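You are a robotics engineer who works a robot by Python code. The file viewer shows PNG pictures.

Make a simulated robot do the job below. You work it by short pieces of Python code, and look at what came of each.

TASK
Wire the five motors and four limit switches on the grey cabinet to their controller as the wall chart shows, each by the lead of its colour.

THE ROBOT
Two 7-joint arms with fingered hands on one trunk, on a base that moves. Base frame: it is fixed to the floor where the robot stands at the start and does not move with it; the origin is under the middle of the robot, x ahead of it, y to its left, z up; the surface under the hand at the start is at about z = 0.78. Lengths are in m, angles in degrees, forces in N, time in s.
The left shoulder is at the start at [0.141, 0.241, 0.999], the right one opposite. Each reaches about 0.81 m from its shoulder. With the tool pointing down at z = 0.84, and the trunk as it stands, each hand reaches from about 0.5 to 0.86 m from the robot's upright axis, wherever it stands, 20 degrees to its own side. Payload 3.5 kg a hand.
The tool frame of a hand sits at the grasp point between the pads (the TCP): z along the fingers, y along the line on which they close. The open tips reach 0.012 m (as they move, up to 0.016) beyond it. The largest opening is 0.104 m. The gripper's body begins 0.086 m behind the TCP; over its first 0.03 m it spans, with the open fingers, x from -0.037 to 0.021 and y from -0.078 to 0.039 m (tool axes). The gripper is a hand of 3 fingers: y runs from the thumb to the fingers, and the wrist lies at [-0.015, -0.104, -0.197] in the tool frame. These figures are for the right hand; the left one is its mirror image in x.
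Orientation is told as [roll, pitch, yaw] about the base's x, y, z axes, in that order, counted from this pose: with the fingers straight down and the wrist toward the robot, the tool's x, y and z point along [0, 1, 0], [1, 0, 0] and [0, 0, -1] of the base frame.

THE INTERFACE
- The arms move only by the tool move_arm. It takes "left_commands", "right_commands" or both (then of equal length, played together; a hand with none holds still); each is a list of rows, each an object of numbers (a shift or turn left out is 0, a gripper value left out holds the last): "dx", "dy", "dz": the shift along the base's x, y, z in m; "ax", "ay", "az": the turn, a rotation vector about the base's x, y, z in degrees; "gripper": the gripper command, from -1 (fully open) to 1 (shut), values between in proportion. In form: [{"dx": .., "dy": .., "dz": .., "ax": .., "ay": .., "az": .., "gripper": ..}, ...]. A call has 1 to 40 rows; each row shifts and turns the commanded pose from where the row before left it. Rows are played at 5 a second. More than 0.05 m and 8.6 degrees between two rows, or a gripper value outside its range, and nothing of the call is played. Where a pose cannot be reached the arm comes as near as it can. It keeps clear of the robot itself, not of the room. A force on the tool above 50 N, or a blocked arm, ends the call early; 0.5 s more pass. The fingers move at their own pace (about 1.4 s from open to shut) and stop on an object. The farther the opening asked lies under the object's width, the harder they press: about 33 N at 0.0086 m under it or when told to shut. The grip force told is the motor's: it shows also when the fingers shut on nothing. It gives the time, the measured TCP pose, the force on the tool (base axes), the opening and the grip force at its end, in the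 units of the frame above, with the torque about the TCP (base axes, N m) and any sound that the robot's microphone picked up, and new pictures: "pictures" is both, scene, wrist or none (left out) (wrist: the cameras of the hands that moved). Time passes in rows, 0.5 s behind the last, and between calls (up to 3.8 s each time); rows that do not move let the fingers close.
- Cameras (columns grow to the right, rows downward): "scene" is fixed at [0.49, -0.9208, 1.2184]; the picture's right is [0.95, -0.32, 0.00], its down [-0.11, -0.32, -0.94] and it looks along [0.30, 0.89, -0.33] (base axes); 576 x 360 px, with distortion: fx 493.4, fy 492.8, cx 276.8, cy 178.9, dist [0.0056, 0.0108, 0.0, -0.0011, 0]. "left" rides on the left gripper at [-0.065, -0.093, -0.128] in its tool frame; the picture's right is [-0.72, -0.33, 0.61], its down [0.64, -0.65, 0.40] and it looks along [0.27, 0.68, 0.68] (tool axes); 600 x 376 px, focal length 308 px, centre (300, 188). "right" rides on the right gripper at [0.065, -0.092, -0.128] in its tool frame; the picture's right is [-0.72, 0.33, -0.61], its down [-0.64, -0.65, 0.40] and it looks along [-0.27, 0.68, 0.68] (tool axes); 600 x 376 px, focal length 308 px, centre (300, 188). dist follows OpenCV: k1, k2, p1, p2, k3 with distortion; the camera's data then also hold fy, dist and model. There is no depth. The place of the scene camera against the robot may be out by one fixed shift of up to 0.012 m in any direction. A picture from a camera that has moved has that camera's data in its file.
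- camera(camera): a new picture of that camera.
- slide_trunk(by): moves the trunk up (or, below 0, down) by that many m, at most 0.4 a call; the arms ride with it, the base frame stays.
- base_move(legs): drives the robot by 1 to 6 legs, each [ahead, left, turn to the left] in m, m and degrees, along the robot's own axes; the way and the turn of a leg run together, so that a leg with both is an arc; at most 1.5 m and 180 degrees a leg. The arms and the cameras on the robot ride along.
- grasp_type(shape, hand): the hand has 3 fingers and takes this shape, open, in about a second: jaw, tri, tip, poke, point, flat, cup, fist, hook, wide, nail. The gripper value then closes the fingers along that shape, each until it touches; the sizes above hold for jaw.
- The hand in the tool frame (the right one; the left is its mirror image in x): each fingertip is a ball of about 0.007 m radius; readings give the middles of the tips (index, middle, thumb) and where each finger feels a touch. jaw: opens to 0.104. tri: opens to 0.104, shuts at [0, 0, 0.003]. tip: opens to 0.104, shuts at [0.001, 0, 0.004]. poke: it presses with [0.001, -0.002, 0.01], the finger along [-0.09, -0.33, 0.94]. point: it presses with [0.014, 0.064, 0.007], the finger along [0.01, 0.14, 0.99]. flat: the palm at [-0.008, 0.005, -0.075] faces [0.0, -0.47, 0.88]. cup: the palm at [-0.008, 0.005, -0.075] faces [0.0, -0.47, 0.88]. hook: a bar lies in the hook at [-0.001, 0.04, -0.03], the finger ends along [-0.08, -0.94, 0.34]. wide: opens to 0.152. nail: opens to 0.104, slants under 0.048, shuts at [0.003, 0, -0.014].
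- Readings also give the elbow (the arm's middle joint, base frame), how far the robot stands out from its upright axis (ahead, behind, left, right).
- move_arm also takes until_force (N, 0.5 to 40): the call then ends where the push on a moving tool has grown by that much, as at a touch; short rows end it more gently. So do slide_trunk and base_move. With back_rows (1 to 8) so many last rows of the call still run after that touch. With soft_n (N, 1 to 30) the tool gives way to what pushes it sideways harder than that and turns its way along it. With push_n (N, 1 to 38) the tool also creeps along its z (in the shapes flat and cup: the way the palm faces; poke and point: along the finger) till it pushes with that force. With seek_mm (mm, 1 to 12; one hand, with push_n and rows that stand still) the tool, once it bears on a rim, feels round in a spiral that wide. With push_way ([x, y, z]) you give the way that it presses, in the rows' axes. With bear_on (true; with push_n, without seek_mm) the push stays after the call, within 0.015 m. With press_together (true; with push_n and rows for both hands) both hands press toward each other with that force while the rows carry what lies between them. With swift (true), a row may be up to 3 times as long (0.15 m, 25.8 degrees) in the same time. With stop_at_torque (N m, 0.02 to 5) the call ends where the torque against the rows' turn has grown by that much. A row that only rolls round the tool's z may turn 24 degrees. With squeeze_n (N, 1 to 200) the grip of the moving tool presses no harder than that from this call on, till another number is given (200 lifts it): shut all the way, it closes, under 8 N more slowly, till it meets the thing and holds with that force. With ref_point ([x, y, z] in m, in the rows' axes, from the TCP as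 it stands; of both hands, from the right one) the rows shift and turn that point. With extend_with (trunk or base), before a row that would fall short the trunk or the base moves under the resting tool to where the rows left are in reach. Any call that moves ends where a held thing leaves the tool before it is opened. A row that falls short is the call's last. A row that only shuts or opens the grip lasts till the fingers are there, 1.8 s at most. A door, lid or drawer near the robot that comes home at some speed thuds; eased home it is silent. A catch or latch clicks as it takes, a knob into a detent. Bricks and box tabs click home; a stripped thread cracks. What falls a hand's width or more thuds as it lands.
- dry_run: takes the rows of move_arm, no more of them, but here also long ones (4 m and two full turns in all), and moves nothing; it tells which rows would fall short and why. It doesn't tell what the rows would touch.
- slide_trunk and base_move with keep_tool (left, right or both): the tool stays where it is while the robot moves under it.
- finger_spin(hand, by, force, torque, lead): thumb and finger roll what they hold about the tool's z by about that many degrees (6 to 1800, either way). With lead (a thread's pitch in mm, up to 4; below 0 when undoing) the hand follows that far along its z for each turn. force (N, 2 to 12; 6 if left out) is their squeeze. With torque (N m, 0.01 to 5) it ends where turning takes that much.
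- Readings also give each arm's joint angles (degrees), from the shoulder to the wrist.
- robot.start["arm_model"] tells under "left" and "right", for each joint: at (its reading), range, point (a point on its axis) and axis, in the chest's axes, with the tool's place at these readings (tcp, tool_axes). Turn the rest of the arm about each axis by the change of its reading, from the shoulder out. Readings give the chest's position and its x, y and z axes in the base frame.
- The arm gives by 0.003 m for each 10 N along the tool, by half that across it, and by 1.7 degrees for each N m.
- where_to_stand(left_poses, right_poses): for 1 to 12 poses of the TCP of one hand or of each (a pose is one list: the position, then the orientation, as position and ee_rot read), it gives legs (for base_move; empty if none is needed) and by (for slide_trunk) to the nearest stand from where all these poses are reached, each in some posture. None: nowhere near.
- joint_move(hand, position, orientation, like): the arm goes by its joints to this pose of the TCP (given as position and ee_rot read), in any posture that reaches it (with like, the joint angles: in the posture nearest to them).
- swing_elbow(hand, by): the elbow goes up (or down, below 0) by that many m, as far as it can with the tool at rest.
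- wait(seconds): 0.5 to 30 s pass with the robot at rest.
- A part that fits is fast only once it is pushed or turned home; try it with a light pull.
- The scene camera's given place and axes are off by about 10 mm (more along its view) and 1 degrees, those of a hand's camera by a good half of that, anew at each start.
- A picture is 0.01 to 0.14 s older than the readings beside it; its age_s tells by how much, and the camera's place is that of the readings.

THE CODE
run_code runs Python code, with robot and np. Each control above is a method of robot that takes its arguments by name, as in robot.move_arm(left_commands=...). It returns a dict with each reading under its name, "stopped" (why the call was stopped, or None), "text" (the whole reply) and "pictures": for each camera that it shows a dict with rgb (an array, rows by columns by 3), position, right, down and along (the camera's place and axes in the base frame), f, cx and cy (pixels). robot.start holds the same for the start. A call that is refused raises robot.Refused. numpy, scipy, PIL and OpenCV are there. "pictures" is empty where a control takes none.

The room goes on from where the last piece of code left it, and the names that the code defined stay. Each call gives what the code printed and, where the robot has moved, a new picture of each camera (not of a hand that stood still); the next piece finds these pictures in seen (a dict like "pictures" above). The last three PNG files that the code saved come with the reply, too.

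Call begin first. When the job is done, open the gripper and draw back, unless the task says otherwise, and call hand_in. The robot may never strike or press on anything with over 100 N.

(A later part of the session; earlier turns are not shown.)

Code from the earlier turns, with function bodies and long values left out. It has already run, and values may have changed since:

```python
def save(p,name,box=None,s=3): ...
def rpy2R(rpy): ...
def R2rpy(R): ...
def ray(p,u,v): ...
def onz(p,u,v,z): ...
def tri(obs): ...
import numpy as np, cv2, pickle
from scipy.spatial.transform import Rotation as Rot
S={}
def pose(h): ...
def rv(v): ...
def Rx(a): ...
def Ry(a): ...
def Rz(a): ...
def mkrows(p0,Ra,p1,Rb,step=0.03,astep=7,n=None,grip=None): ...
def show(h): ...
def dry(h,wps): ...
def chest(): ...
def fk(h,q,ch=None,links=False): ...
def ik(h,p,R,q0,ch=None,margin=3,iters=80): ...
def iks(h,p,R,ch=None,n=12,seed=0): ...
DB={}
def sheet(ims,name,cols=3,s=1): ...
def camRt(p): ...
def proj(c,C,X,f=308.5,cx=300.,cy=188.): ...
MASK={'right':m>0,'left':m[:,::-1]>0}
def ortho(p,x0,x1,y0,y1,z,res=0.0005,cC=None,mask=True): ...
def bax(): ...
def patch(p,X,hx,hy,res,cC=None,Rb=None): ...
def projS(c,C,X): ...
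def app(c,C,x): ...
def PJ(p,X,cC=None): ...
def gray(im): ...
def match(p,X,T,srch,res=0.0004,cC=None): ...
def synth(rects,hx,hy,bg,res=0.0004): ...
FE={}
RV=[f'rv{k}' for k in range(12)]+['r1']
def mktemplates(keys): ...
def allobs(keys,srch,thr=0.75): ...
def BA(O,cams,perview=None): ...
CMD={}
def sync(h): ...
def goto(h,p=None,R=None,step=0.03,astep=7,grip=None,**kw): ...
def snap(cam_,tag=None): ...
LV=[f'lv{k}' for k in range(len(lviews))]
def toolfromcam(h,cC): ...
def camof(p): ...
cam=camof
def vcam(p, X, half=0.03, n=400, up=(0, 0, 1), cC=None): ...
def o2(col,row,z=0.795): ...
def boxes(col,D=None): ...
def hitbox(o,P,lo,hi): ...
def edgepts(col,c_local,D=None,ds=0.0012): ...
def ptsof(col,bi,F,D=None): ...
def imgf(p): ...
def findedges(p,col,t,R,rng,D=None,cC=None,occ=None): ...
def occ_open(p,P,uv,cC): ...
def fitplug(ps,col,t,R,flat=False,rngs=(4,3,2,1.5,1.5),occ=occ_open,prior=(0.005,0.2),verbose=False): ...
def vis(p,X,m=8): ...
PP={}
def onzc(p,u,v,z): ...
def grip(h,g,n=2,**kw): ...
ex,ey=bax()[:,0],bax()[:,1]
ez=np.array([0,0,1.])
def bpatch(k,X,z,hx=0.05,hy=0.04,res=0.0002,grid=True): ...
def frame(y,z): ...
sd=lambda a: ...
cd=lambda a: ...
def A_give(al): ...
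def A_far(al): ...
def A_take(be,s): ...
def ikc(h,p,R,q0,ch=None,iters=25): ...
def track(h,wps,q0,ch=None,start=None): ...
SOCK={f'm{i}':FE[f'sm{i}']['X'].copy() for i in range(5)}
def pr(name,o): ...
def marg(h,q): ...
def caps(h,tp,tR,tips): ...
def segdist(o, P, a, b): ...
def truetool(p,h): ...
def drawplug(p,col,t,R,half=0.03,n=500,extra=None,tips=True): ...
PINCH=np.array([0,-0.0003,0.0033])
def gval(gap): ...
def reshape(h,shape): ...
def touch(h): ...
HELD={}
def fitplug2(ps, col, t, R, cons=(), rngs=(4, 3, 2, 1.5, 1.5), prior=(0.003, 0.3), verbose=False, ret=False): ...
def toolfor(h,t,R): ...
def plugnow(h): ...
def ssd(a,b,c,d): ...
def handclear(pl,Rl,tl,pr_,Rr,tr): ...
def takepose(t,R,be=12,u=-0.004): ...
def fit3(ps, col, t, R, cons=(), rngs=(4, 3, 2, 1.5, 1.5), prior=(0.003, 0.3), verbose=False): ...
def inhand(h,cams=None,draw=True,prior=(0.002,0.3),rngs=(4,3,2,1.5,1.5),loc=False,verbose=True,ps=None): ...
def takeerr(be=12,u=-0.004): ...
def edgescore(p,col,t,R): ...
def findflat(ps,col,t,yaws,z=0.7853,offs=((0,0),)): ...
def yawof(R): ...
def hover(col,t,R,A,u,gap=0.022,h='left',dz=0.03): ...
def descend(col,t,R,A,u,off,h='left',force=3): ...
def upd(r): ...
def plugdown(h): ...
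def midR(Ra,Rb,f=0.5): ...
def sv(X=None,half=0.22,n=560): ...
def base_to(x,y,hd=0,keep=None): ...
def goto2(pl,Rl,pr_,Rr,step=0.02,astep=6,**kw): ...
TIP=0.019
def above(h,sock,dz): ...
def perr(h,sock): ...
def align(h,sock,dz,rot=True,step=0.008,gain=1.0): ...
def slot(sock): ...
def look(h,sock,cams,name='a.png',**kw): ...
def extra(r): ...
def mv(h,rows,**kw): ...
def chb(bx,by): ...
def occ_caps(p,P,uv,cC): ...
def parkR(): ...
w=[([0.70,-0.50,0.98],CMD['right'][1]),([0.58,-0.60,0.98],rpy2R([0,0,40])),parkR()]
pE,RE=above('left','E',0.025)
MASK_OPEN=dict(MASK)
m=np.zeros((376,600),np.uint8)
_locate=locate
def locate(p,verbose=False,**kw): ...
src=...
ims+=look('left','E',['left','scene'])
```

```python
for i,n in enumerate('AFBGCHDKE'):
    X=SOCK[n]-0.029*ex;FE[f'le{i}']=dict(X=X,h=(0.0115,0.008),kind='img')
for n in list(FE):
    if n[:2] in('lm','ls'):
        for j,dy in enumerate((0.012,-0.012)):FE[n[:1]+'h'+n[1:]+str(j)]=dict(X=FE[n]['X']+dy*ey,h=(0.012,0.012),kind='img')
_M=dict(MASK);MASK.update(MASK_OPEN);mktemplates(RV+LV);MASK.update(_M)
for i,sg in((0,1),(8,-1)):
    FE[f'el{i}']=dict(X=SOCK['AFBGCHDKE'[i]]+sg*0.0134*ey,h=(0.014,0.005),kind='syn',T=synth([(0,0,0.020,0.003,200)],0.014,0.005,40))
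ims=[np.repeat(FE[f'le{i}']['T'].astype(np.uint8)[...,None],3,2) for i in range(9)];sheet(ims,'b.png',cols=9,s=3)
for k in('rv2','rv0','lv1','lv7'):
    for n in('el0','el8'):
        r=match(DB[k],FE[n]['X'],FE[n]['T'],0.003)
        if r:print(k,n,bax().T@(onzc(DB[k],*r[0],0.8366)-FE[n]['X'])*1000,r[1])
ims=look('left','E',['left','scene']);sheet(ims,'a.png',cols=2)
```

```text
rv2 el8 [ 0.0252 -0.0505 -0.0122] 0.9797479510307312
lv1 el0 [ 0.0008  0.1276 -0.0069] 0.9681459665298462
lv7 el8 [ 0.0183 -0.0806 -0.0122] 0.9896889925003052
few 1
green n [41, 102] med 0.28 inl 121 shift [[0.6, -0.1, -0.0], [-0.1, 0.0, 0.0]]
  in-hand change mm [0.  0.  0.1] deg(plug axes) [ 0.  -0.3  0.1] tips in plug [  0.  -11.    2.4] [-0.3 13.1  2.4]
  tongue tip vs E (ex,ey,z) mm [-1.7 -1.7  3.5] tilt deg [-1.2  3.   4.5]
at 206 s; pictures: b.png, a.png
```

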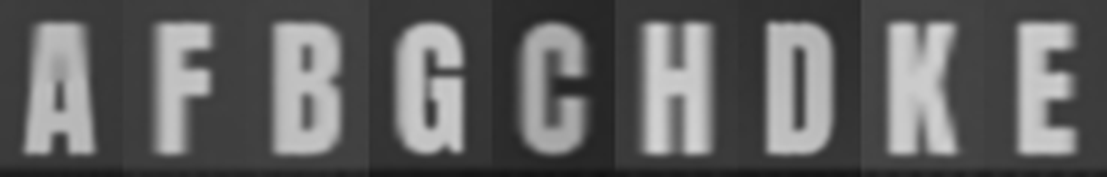

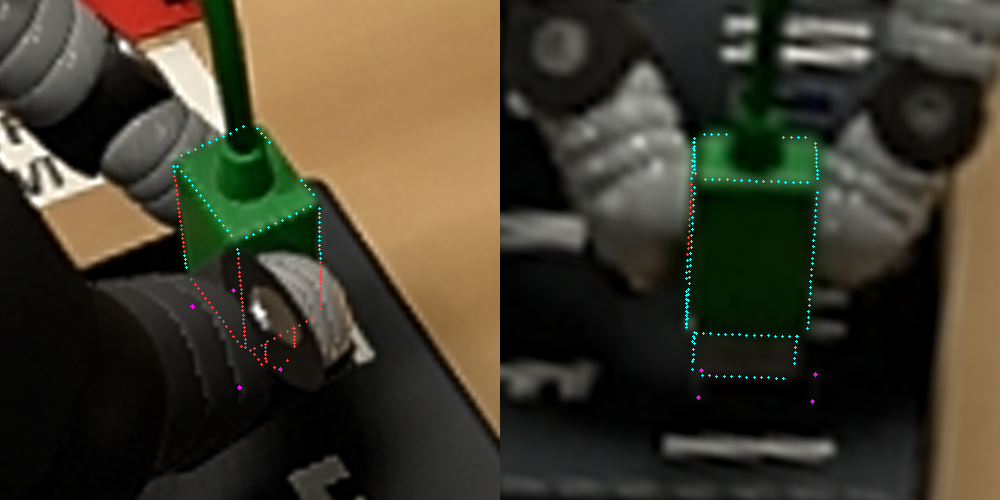

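```python
def match(p,X,T,srch,res=0.0004,cC=None):
    nx=(T.shape[0]-1)//2;ny=(T.shape[1]-1)//2;k=int(round(srch/res))
    if cC is None:cC=cam(p)
    uv,d=(projS if p['cam']=='scene' else proj)(*cC,X)
    if d<0.03 or not(-10<uv[0]<610 and -10<uv[1]<386):return None
    im,ok=patch(p,X,(nx+k)*res,(ny+k)*res,res,cC)
    v=cv2.erode(ok.astype(np.uint8),np.ones((7,7),np.uint8),borderValue=1)[k:k+2*nx+1,k:k+2*ny+1]
    if v.mean()<0.62:return None
    g=cv2.GaussianBlur(gray(im),(0,0),1.0)
    if v.all():M=cv2.matchTemplate(g,T,cv2.TM_CCOEFF_NORMED)
    else:
        gy,gx=np.gradient(T)
        if (gy**2*v).sum()<0.4*(gy**2).sum() or (gx**2*v).sum()<0.4*(gx**2).sum():return None
        M=np.nan_to_num(cv2.matchTemplate(g,T,cv2.TM_CCOEFF_NORMED,mask=v.astype(np.float32)),posinf=0,neginf=0)
    i,j=np.unravel_index(M.argmax(),M.shape)
    if i in(0,2*k) or j in(0,2*k):return None
    di=0.5*(M[i-1,j]-M[i+1,j])/(M[i-1,j]-2*M[i,j]+M[i+1,j]);dj=0.5*(M[i,j-1]-M[i,j+1])/(M[i,j-1]-2*M[i,j]+M[i,j+1])
    Rb=bax();X2=X-(i+di-k)*res*Rb[:,0]-(j+dj-k)*res*Rb[:,1]
    return PJ(p,X2,cC),float(M[i,j])
ims=look('left','E',['left','scene'])
align('left','E',0.003);ims+=look('left','E',['left','scene']);sheet(ims,'a.png',cols=2);show('left');print(S['left_fingertips'])
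```

```text
locate left 5 med err 0.149 [-1. -0. -0.] [0.04 0.02 0.  ]
green n [42, 102] med 0.27 inl 121 shift [[0.0, -0.0, -0.0], [-0.0, 0.0, 0.0]]
  in-hand change mm [0.  0.2 0.3] deg(plug axes) [-0.3  0.1 -0. ] tips in plug [ -0.2 -10.9   2.5] [-0.5 13.2  2.6]
  tongue tip vs E (ex,ey,z) mm [-1.6 -1.5  3.5] tilt deg [-1.4  3.   4.8]
locate left 4 med err 0.151 [-1.1  0.4  0.7] [-0.01 -0.03 -0.04]
green n [40, 91] med 0.24 inl 116 shift [[0.0, -0.0, -0.0], [-0.0, 0.0, 0.0]]
  in-hand change mm [0.4 0.2 0.5] deg(plug axes) [ 0.7 -1.   1.6] tips in plug [ -1.1 -10.6   2.6] [-0.7 13.5  2.5]
  tongue tip vs E (ex,ey,z) mm [-0.3  1.4  2.6] tilt deg [ 1.   1.6 -0.7]
left p [0.5091, -0.3605, 0.8604] rpy [-40.7, -4.0, -8.3] F [0.1, -0.3, 0.3] T [-0.04, 0.0, 0.02] gap 0.0103 gf 11.4 q [96.8, 20.3, -78.6, 120.5, 38.4, -66.8, 107.6] stop None
[[0.0001, 0.0111, 0.0037], [0.0076, -0.0018, -0.0589], [-0.0023, -0.0129, 0.0032]]
at 208 s; pictures: scene, left, a.png
```

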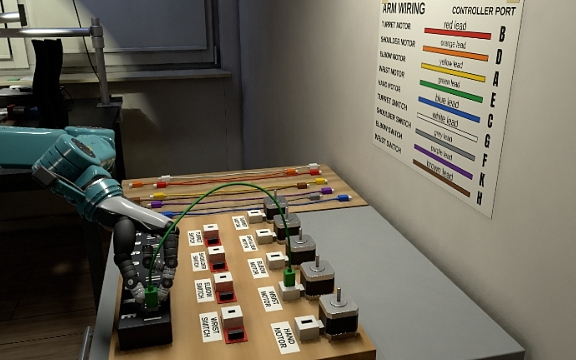

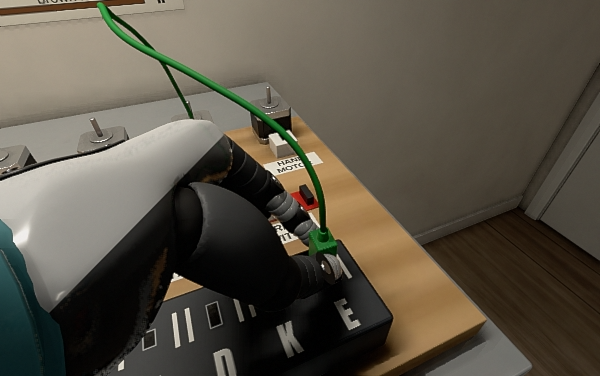

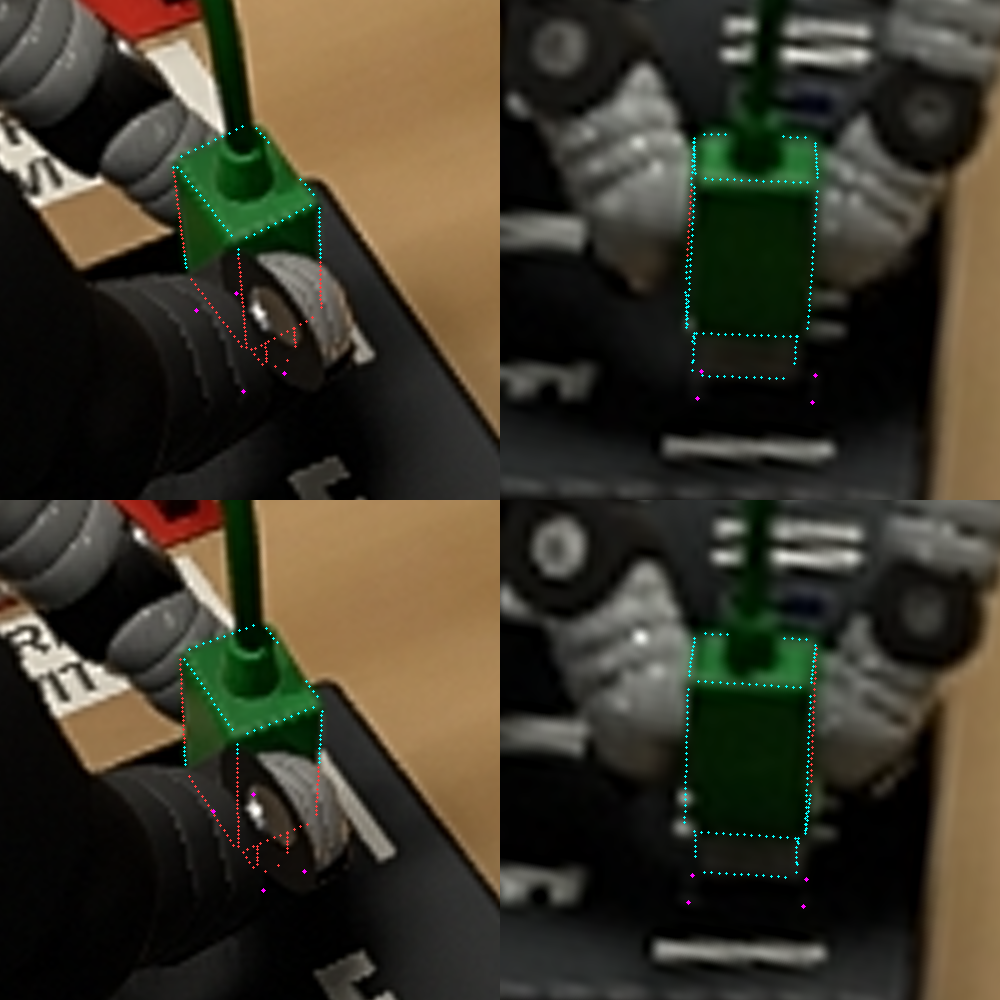

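```python
for k in range(3):
    align('left','E',0.002,rot=False);ims=look('left','E',['left','scene']);e,a=perr('left','E')
    if np.hypot(*e[:2])<0.6:break
r=mv('left',[dict(dz=-0.001)]*9,until_force=5);show('left')
ims+=look('left','E',['left','scene']);sheet(ims,'a.png',cols=2)
```

```text
locate left 4 med err 0.245 [ 1.1 -0.1 -0.4] [-0.01  0.04 -0.03]
green n [40, 96] med 0.24 inl 118 shift [[0.0, -0.0, -0.0], [-0.0, 0.0, 0.0]]
  in-hand change mm [0.1 0.3 0.1] deg(plug axes) [ 2.3 -0.4 -2.7] tips in plug [ -0.6 -10.2   3.1] [-0.7 13.8  3.6]
  tongue tip vs E (ex,ey,z) mm [1.8 0.  1.1] tilt deg [ 1.2 -1.2 -3. ]
  tongue tip vs E (ex,ey,z) mm [1.8 0.  1.1] tilt deg [ 1.2 -1.2 -3. ]
locate left 4 med err 0.224 [-0.5 -0.2  0.3] [-0.03  0.02 -0.04]
green n [42, 98] med 0.27 inl 113 shift [[0.0, -0.0, -0.0], [-0.0, 0.0, 0.0]]
  in-hand change mm [-0.2 -0.2 -0.4] deg(plug axes) [-0.6  0.8 -0.4] tips in plug [ -0.2 -10.5   2.8] [-0.4 13.5  3.6]
  tongue tip vs E (ex,ey,z) mm [0.4 0.2 2.5] tilt deg [ 0.4 -1.6 -2.4]
  tongue tip vs E (ex,ey,z) mm [0.4 0.2 2.5] tilt deg [ 0.4 -1.6 -2.4]
left p [0.5089, -0.3621, 0.8568] rpy [-40.8, -4.0, -8.3] F [-0.1, -0.9, 2.1] T [-0.04, 0.04, -0.02] gap 0.0098 gf 21.7 q [97.6, 20.3, -79.7, 120.6, 38.0, -66.3, 108.7] stop stopped in row 9 (left hand): the force on the tool changed by as much as was asked; the commanded pose now lies on the row's line, as far along as the tool got
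locate left 5 med err 0.299 [0.6 0.2 0.8] [-0.04  0.   -0.08]
green n [43, 83] med 0.28 inl 102 shift [[0.0, -0.0, -0.0], [-0.0, 0.0, 0.0]]
  in-hand change mm [ 0.4  0.2 -0.6] deg(plug axes) [ 1.8  1.  -1.6] tips in plug [  0.2 -10.2   2.5] [ 0.4 13.1  2.8]
  tongue tip vs E (ex,ey,z) mm [ 1.1  0.4 -0.9] tilt deg [-0.7 -3.3 -4.2]
at 212 s; pictures: scene, left, a.png
```

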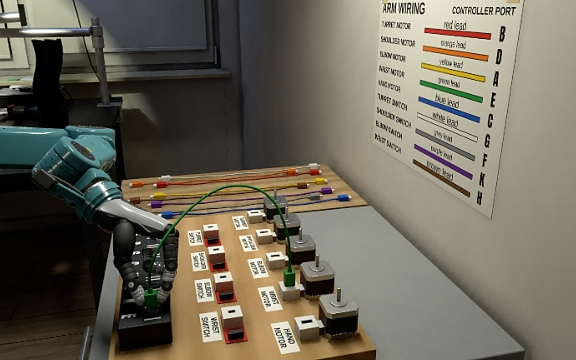

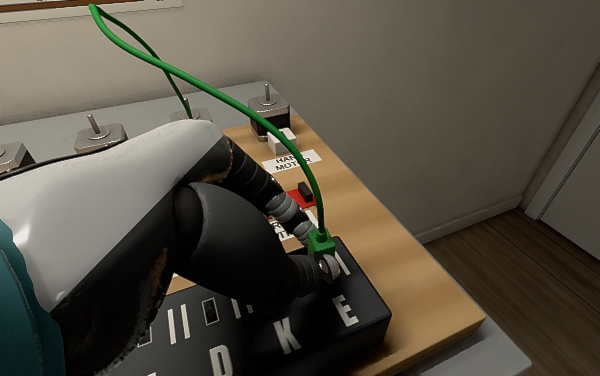

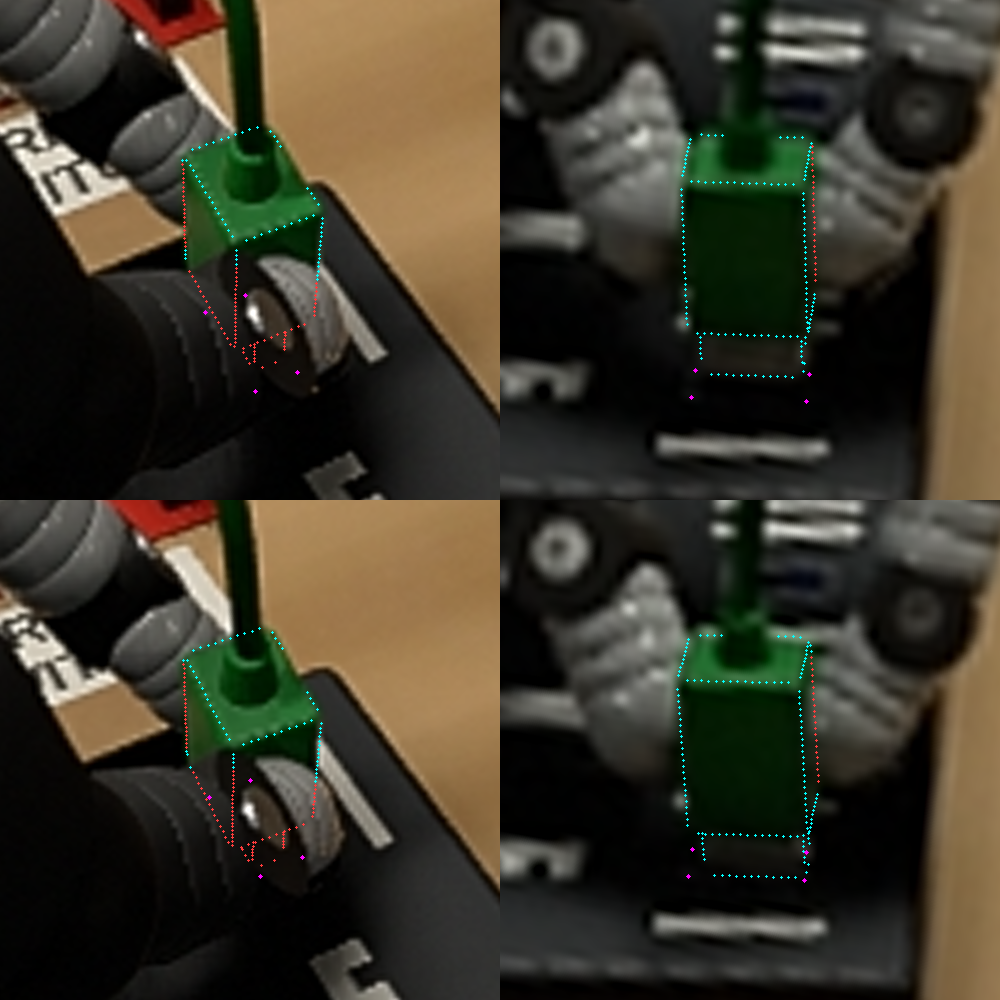

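```python
def nudge(h,sock,gr=0.7,gp=0.8,dz=0.0):
    t,R,tt,tR=HELD[h]['last'];dR=Rot.from_rotvec(gr*Rot.from_matrix(plugdown(h)@R.T).as_rotvec()).as_matrix()
    tip=t+R[:,0]*TIP;d=(SOCK[sock]-tip)*gp;d[2]=dz;pd=tip+d+dR@(tt-tip)
    goto(h,CMD[h][0]+(pd-tt),dR@CMD[h][1],step=0.002,astep=1.5)
nudge('left','E');show('left');ims=look('left','E',['left','scene'])
r=mv('left',[dict(dz=-0.001)]*12,until_force=9);show('left');print(S['left_fingertips'])
ims+=look('left','E',['left','scene']);sheet(ims,'a.png',cols=2)
```

```text
left p [0.5088, -0.3622, 0.8574] rpy [-40.2, -1.4, -5.1] F [0.6, 1.9, 0.9] T [0.0, -0.02, 0.02] gap 0.0113 gf 12.1 q [98.0, 18.5, -79.1, 120.1, 39.3, -70.4, 111.4] stop None
locate left 4 med err 0.197 [-0.1 -0.3 -0.6] [-0.13 -0.05  0.02]
green n [44, 79] med 0.22 inl 100 shift [[0.0, -0.0, -0.0], [-0.0, 0.0, 0.0]]
  in-hand change mm [-0.2  0.1  0.4] deg(plug axes) [ 0.1 -2.6 -2.2] tips in plug [ -0.2 -10.7   0.6] [-1.1 13.9  1.7]
  tongue tip vs E (ex,ey,z) mm [ 0.6  0.1 -0.6] tilt deg [ 2.6 -2.9 -1.2]
left p [0.5082, -0.3625, 0.8538] rpy [-40.5, -1.7, -5.3] F [0.7, 0.6, 2.7] T [-0.04, 0.0, 0.0] gap 0.0097 gf 26.4 q [97.1, 18.8, -79.2, 120.3, 38.4, -70.0, 111.3] stop stopped in row 11 (left hand): the force on the tool changed by as much as was asked; the commanded pose now lies on the row's line, as far along as the tool got
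[[-0.0011, 0.012, 0.003], [0.0081, -0.0022, -0.0581], [-0.0018, -0.0111, 0.0019]]
locate left 5 med err 0.207 [ 0.3 -0.5  0. ] [ 0.07  0.08 -0.03]
green n [40, 56] med 0.34 inl 76 shift [[0.0, -0.0, -0.0], [-0.1, 0.0, 0.0]]
  in-hand change mm [-0.7  0.3 -1. ] deg(plug axes) [-2.6 -0.3  6.9] tips in plug [ -0.7 -10.8   1.9] [ 0.2 12.3  3. ]
  tongue tip vs E (ex,ey,z) mm [-0.8  0.9 -3.6] tilt deg [2.6 3.7 1.5]
at 216 s; pictures: scene, left, a.png
```

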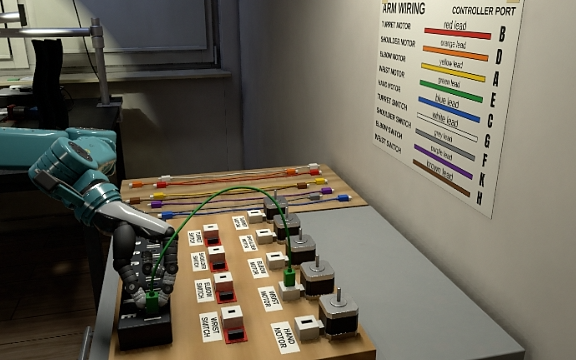

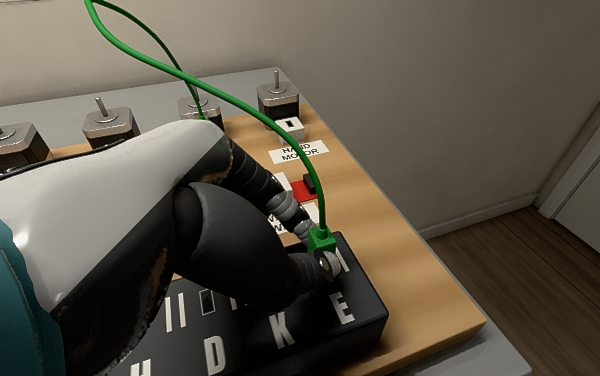

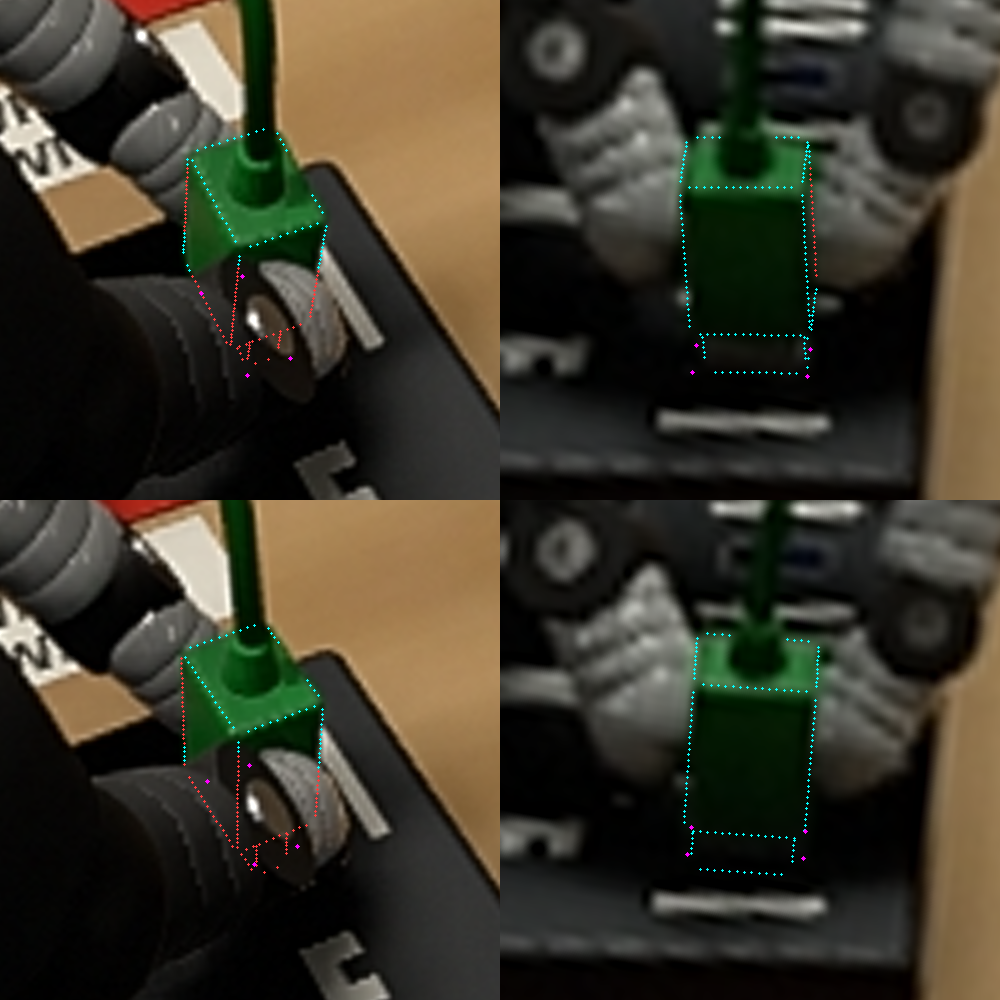

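```python
r=mv('left',[dict(dz=-0.001)]*13,until_force=14);show('left');print(S['left_fingertips'],touch('left'))
ims=look('left','E',['left','scene']);sheet(ims,'a.png',cols=2)
```

```text
extra {'heard': 'snap'}
left p [0.508, -0.3628, 0.8486] rpy [-40.9, -2.1, -5.5] F [0.2, 0.9, 15.4] T [-0.05, -0.06, -0.02] gap 0.0102 gf 26.2 q [96.0, 19.0, -79.6, 120.4, 36.7, -69.4, 111.3] stop None
[[-0.0011, 0.012, 0.003], [0.0081, -0.0022, -0.0581], [-0.0018, -0.0111, 0.0019]] [[-0.0015, 0.0085, 0.0037], None, [-0.0016, -0.0073, 0.0031]]
locate left 3 med err 0.13 [-1.7 -0.4  1.7] [ 0.04  0.06 -0.01]
green n [41, 57] med 0.33 inl 77 shift [[-0.0, -0.0, -0.0], [-0.0, 0.0, 0.0]]
  in-hand change mm [-0.3  0.2 -0.6] deg(plug axes) [-1.7  2.5 -2.2] tips in plug [  0.3 -10.6   1.4] [ 0.3 12.4  3.2]
  tongue tip vs E (ex,ey,z) mm [-0.1  0.  -8.4] tilt deg [-0.1  0.8  3. ]
at 219 s; pictures: scene, left, a.png
```

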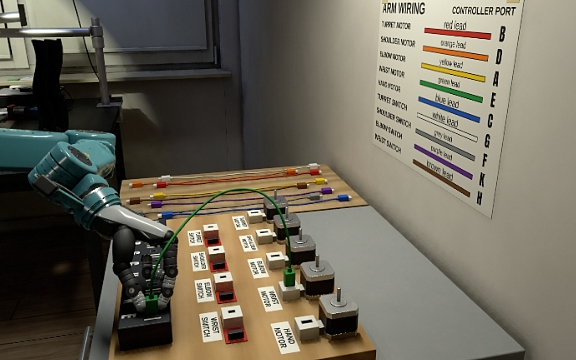

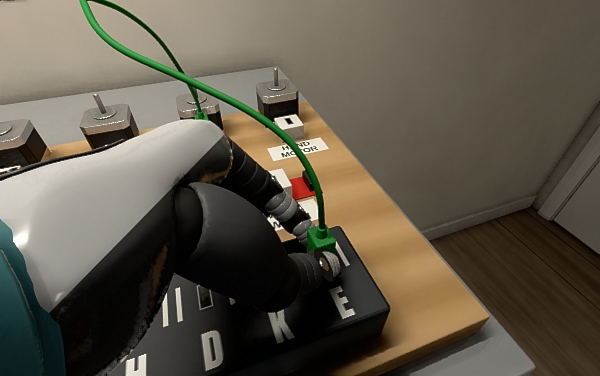

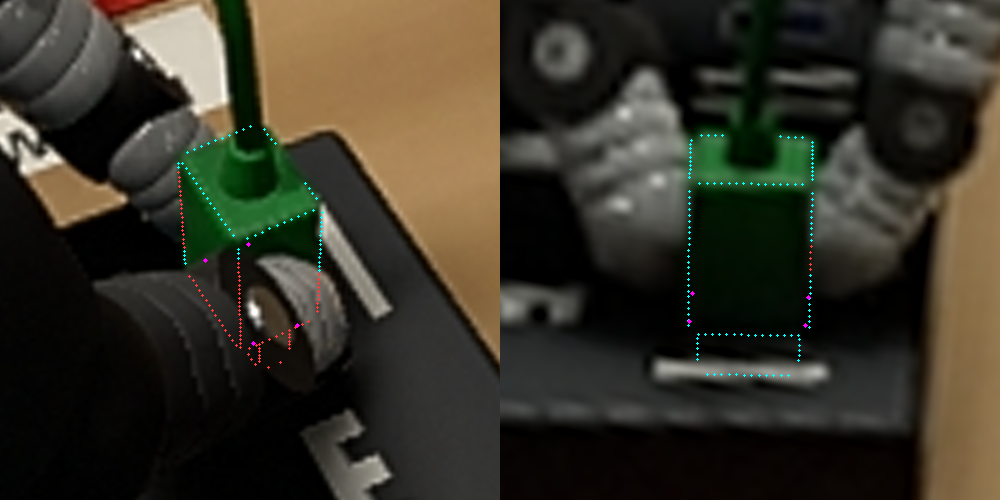

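```python
def ease(h):
    for k in range(4):
        F=S[h+'_contact_force'][2]
        if F<2.5:break
        d=min(0.006,F*0.00042);mv(h,[dict(dz=d/2)]*2)
    show(h)
ease('left');mv('left',[dict(gripper=gval(0.024)),dict()]);HELD.pop('left')
p_,R_=CMD['left'];goto('left',p_+ey*0.025+ez*0.012,step=0.008,until_force=6);show('left')
goto('left',p_+ey*0.08+ez*0.04-ex*0.01,step=0.015,until_force=6);show('left')
goto('left',p_+ey*0.20+ez*0.09,step=0.03);show('left')
sheet([sv(np.array([0.6,-0.28,0.88]),0.2,900)],'a.png',cols=1)
```

```text
left p [0.5059, -0.362, 0.8506] rpy [-40.3, -1.7, -5.4] F [0.7, -1.2, 2.3] T [-0.04, -0.01, 0.0] gap 0.0101 gf 26.1 q [96.5, 18.6, -79.2, 120.3, 37.8, -70.4, 111.1] stop None
left p [0.5094, -0.3383, 0.8621] rpy [-40.3, -1.7, -5.3] F [0.3, -0.1, 0.5] T [-0.02, 0.01, 0.02] gap 0.025 gf 0.0 q [98.0, 23.5, -77.8, 123.2, 41.4, -69.5, 109.6] stop None
left p [0.505, -0.2825, 0.8885] rpy [-40.3, -1.6, -5.3] F [-0.6, 0.2, 0.2] T [-0.03, 0.0, -0.01] gap 0.025 gf 0.1 q [100.6, 34.4, -73.6, 130.3, 49.7, -68.5, 106.3] stop None
left p [0.5221, -0.1635, 0.9371] rpy [-40.3, -1.6, -5.3] F [-0.5, 0.8, 0.3] T [0.0, 0.03, -0.03] gap 0.0248 gf 0.1 q [103.0, 57.6, -64.7, 130.5, 73.7, -59.8, 85.0] stop None
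at 229 s; pictures: scene, left, a.png
```

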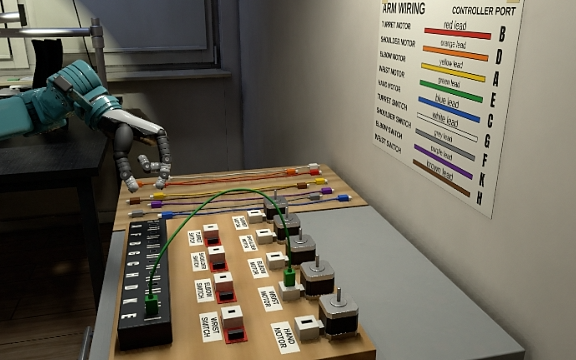

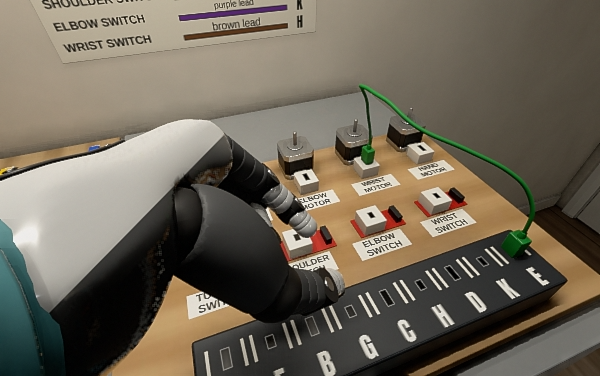

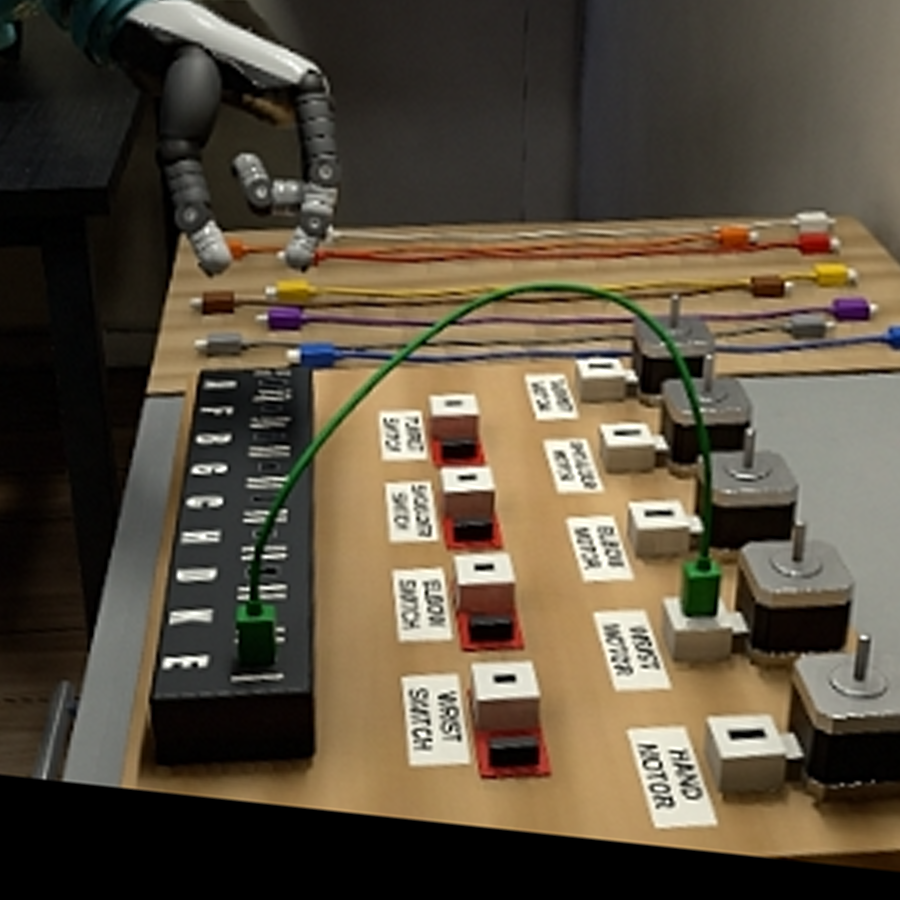

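```python
def path(h,wps,check=True,**kw):
    if check:
        p0,Ra=CMD[h];rows=[]
        for p,R in wps:
            rows+=mkrows(p0,Ra,p,R,n=1);p0,Ra=np.array(p,float),R
        tx=robot.dry_run(**{h+'_commands':rows})['text']
        if not tx.startswith('every row'): raise RuntimeError(tx)
    for p,R in wps:
        r=goto(h,p,R,**kw)
        if r['stopped']: raise RuntimeError('stopped '+r['stopped'])
def pick(col,end,A,u,gap=0.023,sq=14,t=None,R=None,lift=0.025):
    h='left'
    if t is None:t,R=PP[col,end]
    t2,R2,p,off=hover(col,t,R,A,u,gap);ims=[drawplug(p,col,t2,R2,0.04)]
    # grazing view: trust it across the line of sight, the map along it
    t4,R4,_,_=fit3([p],col,t2,R2,prior=(0.002,0.02),rngs=(2,1.5))
    v=t2-cam(p)[0];v[2]=0;v/=np.linalg.norm(v);tm=t2+v*((t-t2)@v)*0.6
    RL=R2@A;tgt=tm+R2[:,0]*u;tgt[2]=0.7878;tgt=tgt-RL@PINCH-off*0.7
    goto(h,tgt+[0,0,0.008],RL,step=0.012)
    mv(h,[dict(dz=-0.0012)]*11,until_force=3);upd(robot.wait(seconds=0.5));show(h);print(touch(h))
    p=snap(h);tt,tR=truetool(p,h);ims.append(drawplug(p,col,tm,R2))
    print('tips z',[(tt+tR@p['left_tips'][k])[2].round(4) for k in(0,2)])
    if max((tt+tR@p['left_tips'][k])[2] for k in(0,2))>0.7905: sheet(ims,'a.png');raise RuntimeError('landed high')
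    mv(h,[dict(gripper=1.0),dict(),dict()],squeeze_n=sq);show(h)
    c=tt+tR@PINCH;tm=tm+R2[:,1]*((c-tm)@R2[:,1])
    HELD[h]=dict(col=col,t=tR.T@(tm-tt),R=tR.T@R2,ax=1)
    mv(h,[dict(dz=lift/5)]*5+[dict()]);show(h);print(touch(h))
    ims+=inhand(h);return ims
base_to(0.0,0.10);show('left');show('right')
t,R=PP['purple','n']
path('left',[([0.55,0.17,0.92],rpy2R([0,0,-50])),(t+[0,0,0.07],R@A_give(38))])
ims=pick('purple','n',A_give(38),0.003);sheet(ims,'a.png')
```

```text
base [-0.0008, 0.1057, -0.2] None
left p [0.522, 0.1888, 0.9368] rpy [-40.2, -1.6, -5.4] F [0.0, 0.1, 0.8] T [-0.01, 0.0, 0.04] gap 0.0248 gf 0.1 q [103.0, 57.4, -64.7, 130.4, 73.6, -60.0, 85.1] stop None
right p [0.4004, -0.3784, 0.9229] rpy [0.1, 0.1, -0.1] F [-0.6, 0.3, -0.3] T [-0.02, 0.0, 0.02] gap 0.0205 gf 0.0 q [124.4, 112.1, -73.2, 124.0, 94.7, -82.0, 12.8] stop None
purple n [113] med 0.24
flat-prev [ 0.6 -2.2  0. ] yaw 173.2 free-flat [ 0.1 -0.1 -0.1] true-cmd [ 1.2  0.2 -0.4]
left p [0.5414, 0.1218, 0.7922] rpy [37.8, -0.1, -96.8] F [-0.2, -0.3, 0.7] T [0.02, -0.03, 0.0] gap 0.022 gf 0.1 q [96.8, 39.3, -84.1, 123.9, 53.3, -49.1, -16.5] stop None
None
tips z [np.float64(0.7886), np.float64(0.7891)]
left p [0.5413, 0.1221, 0.7926] rpy [37.8, -0.1, -96.8] F [-0.3, 1.3, 2.1] T [-0.03, -0.02, -0.01] gap 0.0099 gf 6.1 q [96.8, 39.4, -84.0, 123.9, 53.3, -49.1, -16.4] stop None
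left p [0.5424, 0.1225, 0.8156] rpy [37.8, -0.1, -96.8] F [-0.1, 0.2, -0.2] T [-0.02, 0.0, 0.0] gap 0.0099 gf 6.3 q [99.8, 39.2, -82.4, 124.3, 57.5, -50.9, -16.9] stop None
[[-0.0007, 0.0064, 0.004], None, [-0.0002, -0.0088, 0.003]]
purple n [69] med 0.2 inl 57 shift [[0.0, -0.0, -0.0]]
  in-hand change mm [-1.6 -1.  -2.7] deg(plug axes) [-1.6 -0.7  0.2] tips in plug [ 0.8 12.   1.8] [  1.1 -12.5   2.5]
at 244 s; pictures: scene, right, left, a.png
```

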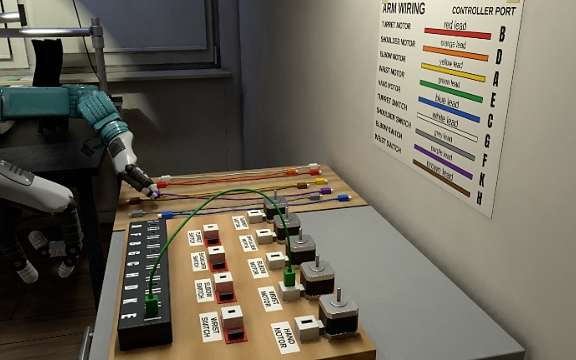

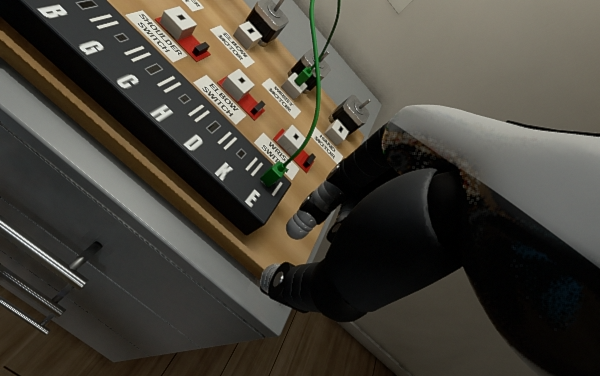

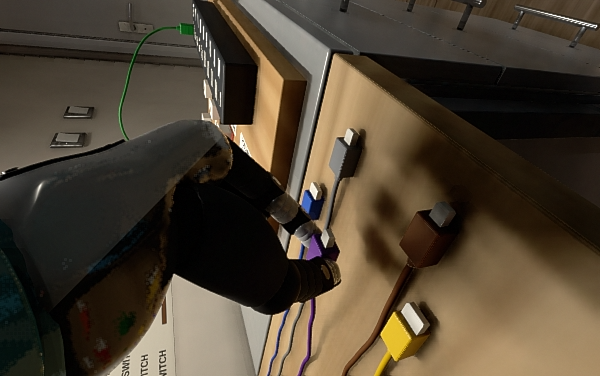

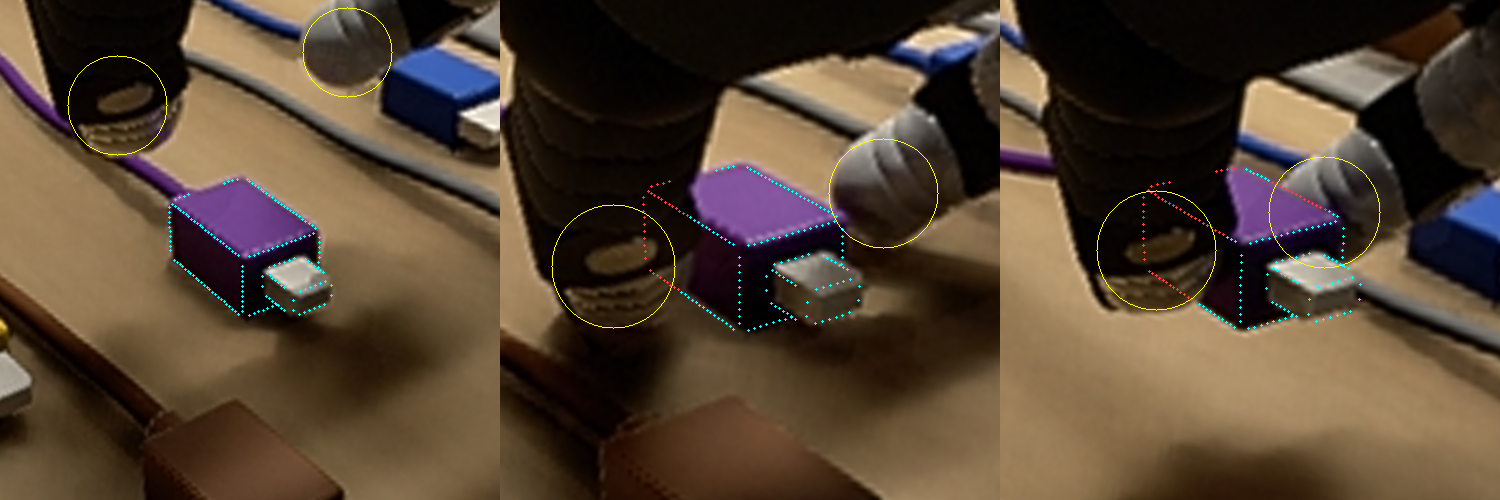

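```python
def to_handover(hp,drag=0.505,psi=-50,dz=0.91):
    p_,R_=CMD['left']
    path('left',[(p_+[-0.005,0,0.05],R_),(np.array([drag,p_[1]+0.003,dz]),R_)],step=0.015)
    Rp=Rz(180+psi);pl,Rl=toolfor('left',np.array(hp),Rp)
    path('left',[(pl,Rl)],step=0.015,astep=5)
    pr_,Rr=takepose(np.array(hp),Rp);pre=pr_-Rr[:,2]*0.05-Rr[:,0]*0.03
    b=S['robot x, y, heading'];Ra=CMD['right'][1]
    w=[(np.array([0.44,b[1]-0.33,1.02]),midR(Ra,Rr,0.2)),(np.array([0.52,hp[1]-0.20,1.02]),midR(Ra,Rr,0.6)),(pre+[0,-0.02,0.02],Rr),(pre,Rr)]
    grip('right',gval(0.024),1)
    path('right',w,until_force=None) if False else path('right',w)
    upd(robot.wait(seconds=0.5));show('left');show('right');print('elbow',S['right_elbow'])
    ims=inhand('left',['left','right']);save(HELD['left']['ps'][1],'b.png',s=1.5);return ims
ims=to_handover([0.535,0.16,0.93]);sheet(ims,'a.png',cols=2)
```

```text
left p [0.5323, 0.1615, 0.9362] rpy [38.9, -1.4, -140.3] F [0.2, -0.6, 0.4] T [0.02, 0.0, 0.0] gap 0.0114 gf 6.7 q [103.3, 40.8, -62.6, 100.8, 123.4, -72.9, -92.4] stop None
right p [0.537, 0.0962, 0.9297] rpy [81.6, 89.9, 19.7] F [-0.4, 0.1, 0.3] T [-0.02, -0.04, 0.03] gap 0.0235 gf 0.2 q [105.2, 31.4, -75.7, 80.8, 133.4, -81.1, 111.0] stop None
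elbow [0.4118, -0.2708, 0.9848]
purple n [64, 73] med 0.3 inl 110 shift [[0.2, -0.1, -0.1], [-2.8, 0.2, 0.2]]
  in-hand change mm [-0.1  0.3  0.3] deg(plug axes) [-0.9 -2.4  2.3] tips in plug [ 1.5 11.7  2.3] [  1.5 -13.1   2.8]
at 256 s; pictures: scene, right, left, b.png, a.png
```

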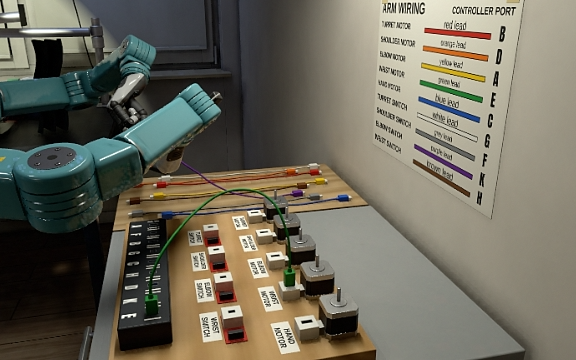

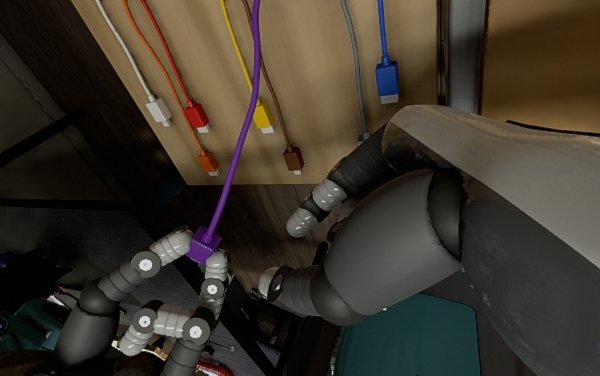

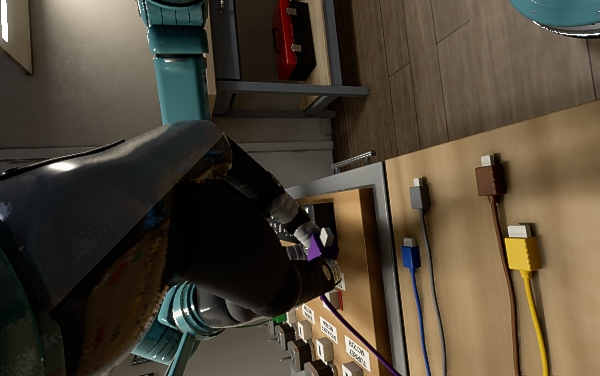

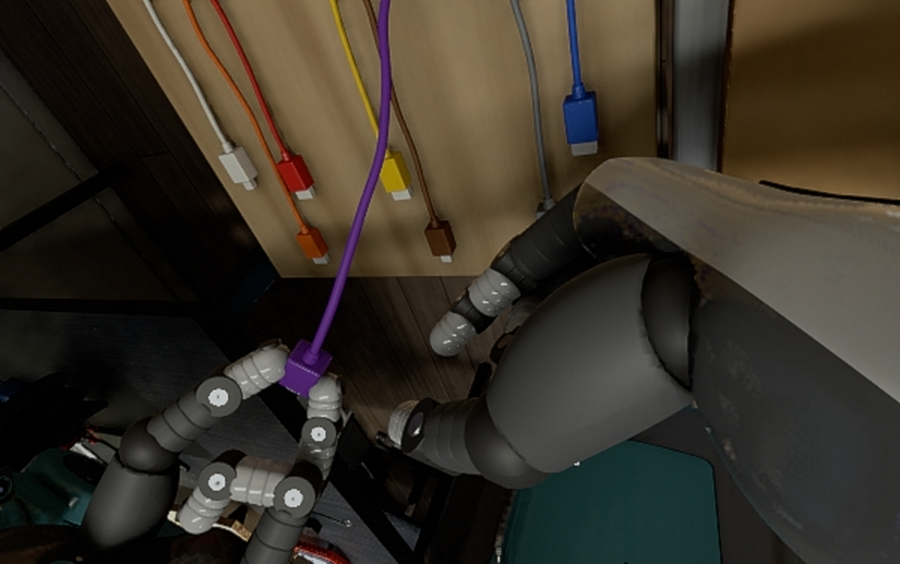

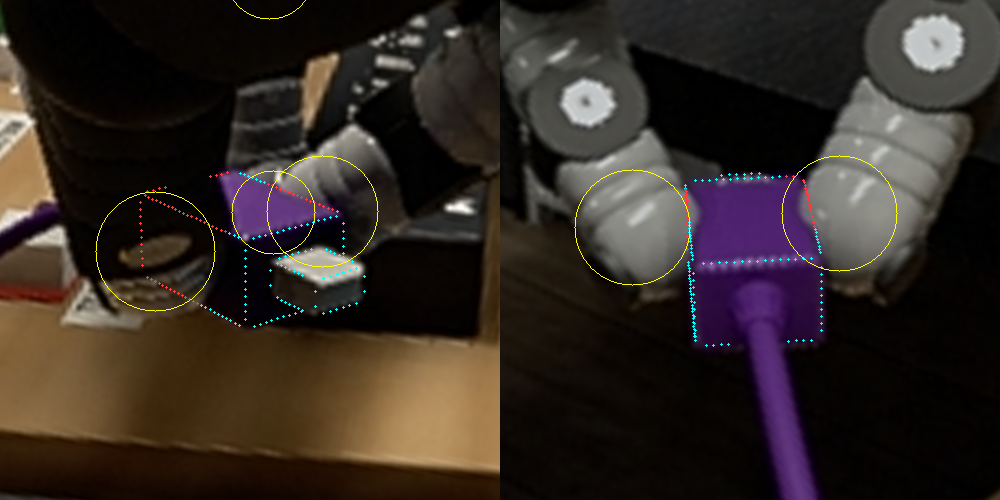

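```python
def take():
    pr_,Rr=takeerr()
    goto('right',pr_-Rr[:,2]*0.018-Rr[:,0]*0.008,Rr,step=0.01);upd(robot.wait(seconds=0.5));ims=inhand('left',['left','right']);pr_,Rr=takeerr()
    r=goto('right',pr_,Rr,step=0.004,until_force=3);upd(robot.wait(seconds=0.5))
    ims=inhand('left',['left','right']);pr_,Rr=takeerr();e=pr_-CMD['right'][0];print('err',e*1000)
    if r['stopped'] or np.linalg.norm(e)>0.004: sheet(ims,'a.png',cols=2);raise RuntimeError('approach')
    if np.linalg.norm(e)>0.0015:
        goto('right',CMD['right'][0]+0.8*e,step=0.002);ims=inhand('left',['left','right']);takeerr()
    return finish_take(ims)
def finish_take(ims):
    H=HELD['left'];t,R=H['last'][:2];p=H['ps'][1];tt,tR=truetool(p,'right');tt=tt+H['D'][1]
    mv('right',[dict(gripper=1.0),dict(),dict()],squeeze_n=15);show('right');tc=touch('right');print(tc)
    d=np.linalg.norm(np.subtract(S['right_fingertips'][0],S['right_fingertips'][2]))
    if not(tc and tc[0] and tc[2] and 0.018<d<0.026): sheet(ims,'a.png',cols=2);raise RuntimeError('grip %f'%d)
    HELD['right']=dict(col=H['col'],t=tR.T@(t-tt),R=tR.T@R,ax=2)
    mv('left',[dict(gripper=gval(0.026)),dict()]);HELD.pop('left')
    pL,RL=CMD['left'];goto('left',pL-RL[:,2]*0.03,step=0.008);goto('left',pL-RL[:,2]*0.04+[0,0.01,0.02],step=0.01);upd(robot.wait(seconds=0.5));show('right')
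    return ims+inhand('right',['left','right'])
def seefar(y):
    Rf=Rz(-5)@A_far(45);p_=CMD['left'][0]
    path('left',[(p_+[0.03,0.08,0.03],rpy2R([30,0,-110])),(np.array([0.74,y+0.04,0.88]),Rf)]);upd(robot.wait(seconds=0.5));show('left')
    p=snap('left');save(p,'b.png',s=2);return p
ims=take();sheet(ims,'a.png',cols=4)
p=seefar(0.10)
```

```text
right tips in plug [-45.2  42.8 -16.5] [-44.7  41.8  22.5]
purple n [60, 54] med 0.29 inl 89 shift [[0.4, 0.1, -0.3], [-0.5, -0.0, 0.3]]
  in-hand change mm [ 0.7 -0.6  0.3] deg(plug axes) [1.4 2.  3.8] tips in plug [ 3.  12.1  1.9] [  1.3 -12.6   2.9]
  right tips in plug [-18.6  13.2 -18.9] [-20.6  13.6  20. ]
purple n [64, 38] med 0.26 inl 82 shift [[-0.5, -0.5, 0.1], [0.4, 0.8, -0.1]]
  in-hand change mm [ 0.2 -0.7  0.7] deg(plug axes) [3.7 1.1 1.3] tips in plug [ 3.9 11.6  1.9] [  1.1 -12.6   3.9]
  right tips in plug [ -1.   -3.5 -19.7] [-3.  -1.2 19.2]
err [ 0.0941 -3.0349  0.4544]
purple n [65, 51] med 0.22 inl 104 shift [[0.5, -0.0, -0.5], [-0.4, 0.0, 0.7]]
  in-hand change mm [-1.   1.  -0.9] deg(plug axes) [-1.4 -3.9 -4.9] tips in plug [ 1.7 11.5  1.3] [  0.8 -12.9   2.8]
  right tips in plug [ -5.3   1.1 -18.8] [-4.6  2.4 20.2]
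right p [0.5387, 0.1531, 0.9282] rpy [-158.0, 89.7, 146.3] F [-0.3, -1.6, -0.1] T [0.02, -0.01, 0.01] gap 0.0031 gf 15.2 q [105.7, 18.2, -75.6, 68.2, 132.6, -85.2, 107.2] stop None
[[0.0007, 0.0059, 0.0034], None, [-0.0006, -0.0058, 0.0045]]
right p [0.5385, 0.1533, 0.9282] rpy [-160.9, 89.7, 143.3] F [0.5, 1.2, -0.6] T [-0.03, -0.02, -0.03] gap 0.0031 gf 15.5 q [105.7, 18.2, -75.6, 68.3, 132.6, -85.2, 107.2] stop None
purple n [108, 62] med 0.22 inl 150 shift [[0.7, 0.1, -0.2], [-0.6, -0.1, 0.1]]
  in-hand change mm [ 0.2 -1.2 -0.7] deg(plug axes) [-4.7  0.4  0.2] tips in plug [ -4.4   1.6 -10.9] [-3.5  2.9 11.3]
left p [0.7391, 0.1439, 0.8819] rpy [45.2, 0.3, -95.0] F [-0.6, -0.7, 0.9] T [-0.02, 0.03, 0.03] gap 0.0286 gf 0.1 q [104.5, 26.6, -75.2, 78.7, 83.6, -45.5, -60.3] stop None
at 272 s; pictures: scene, right, left, a.png, b.png
```

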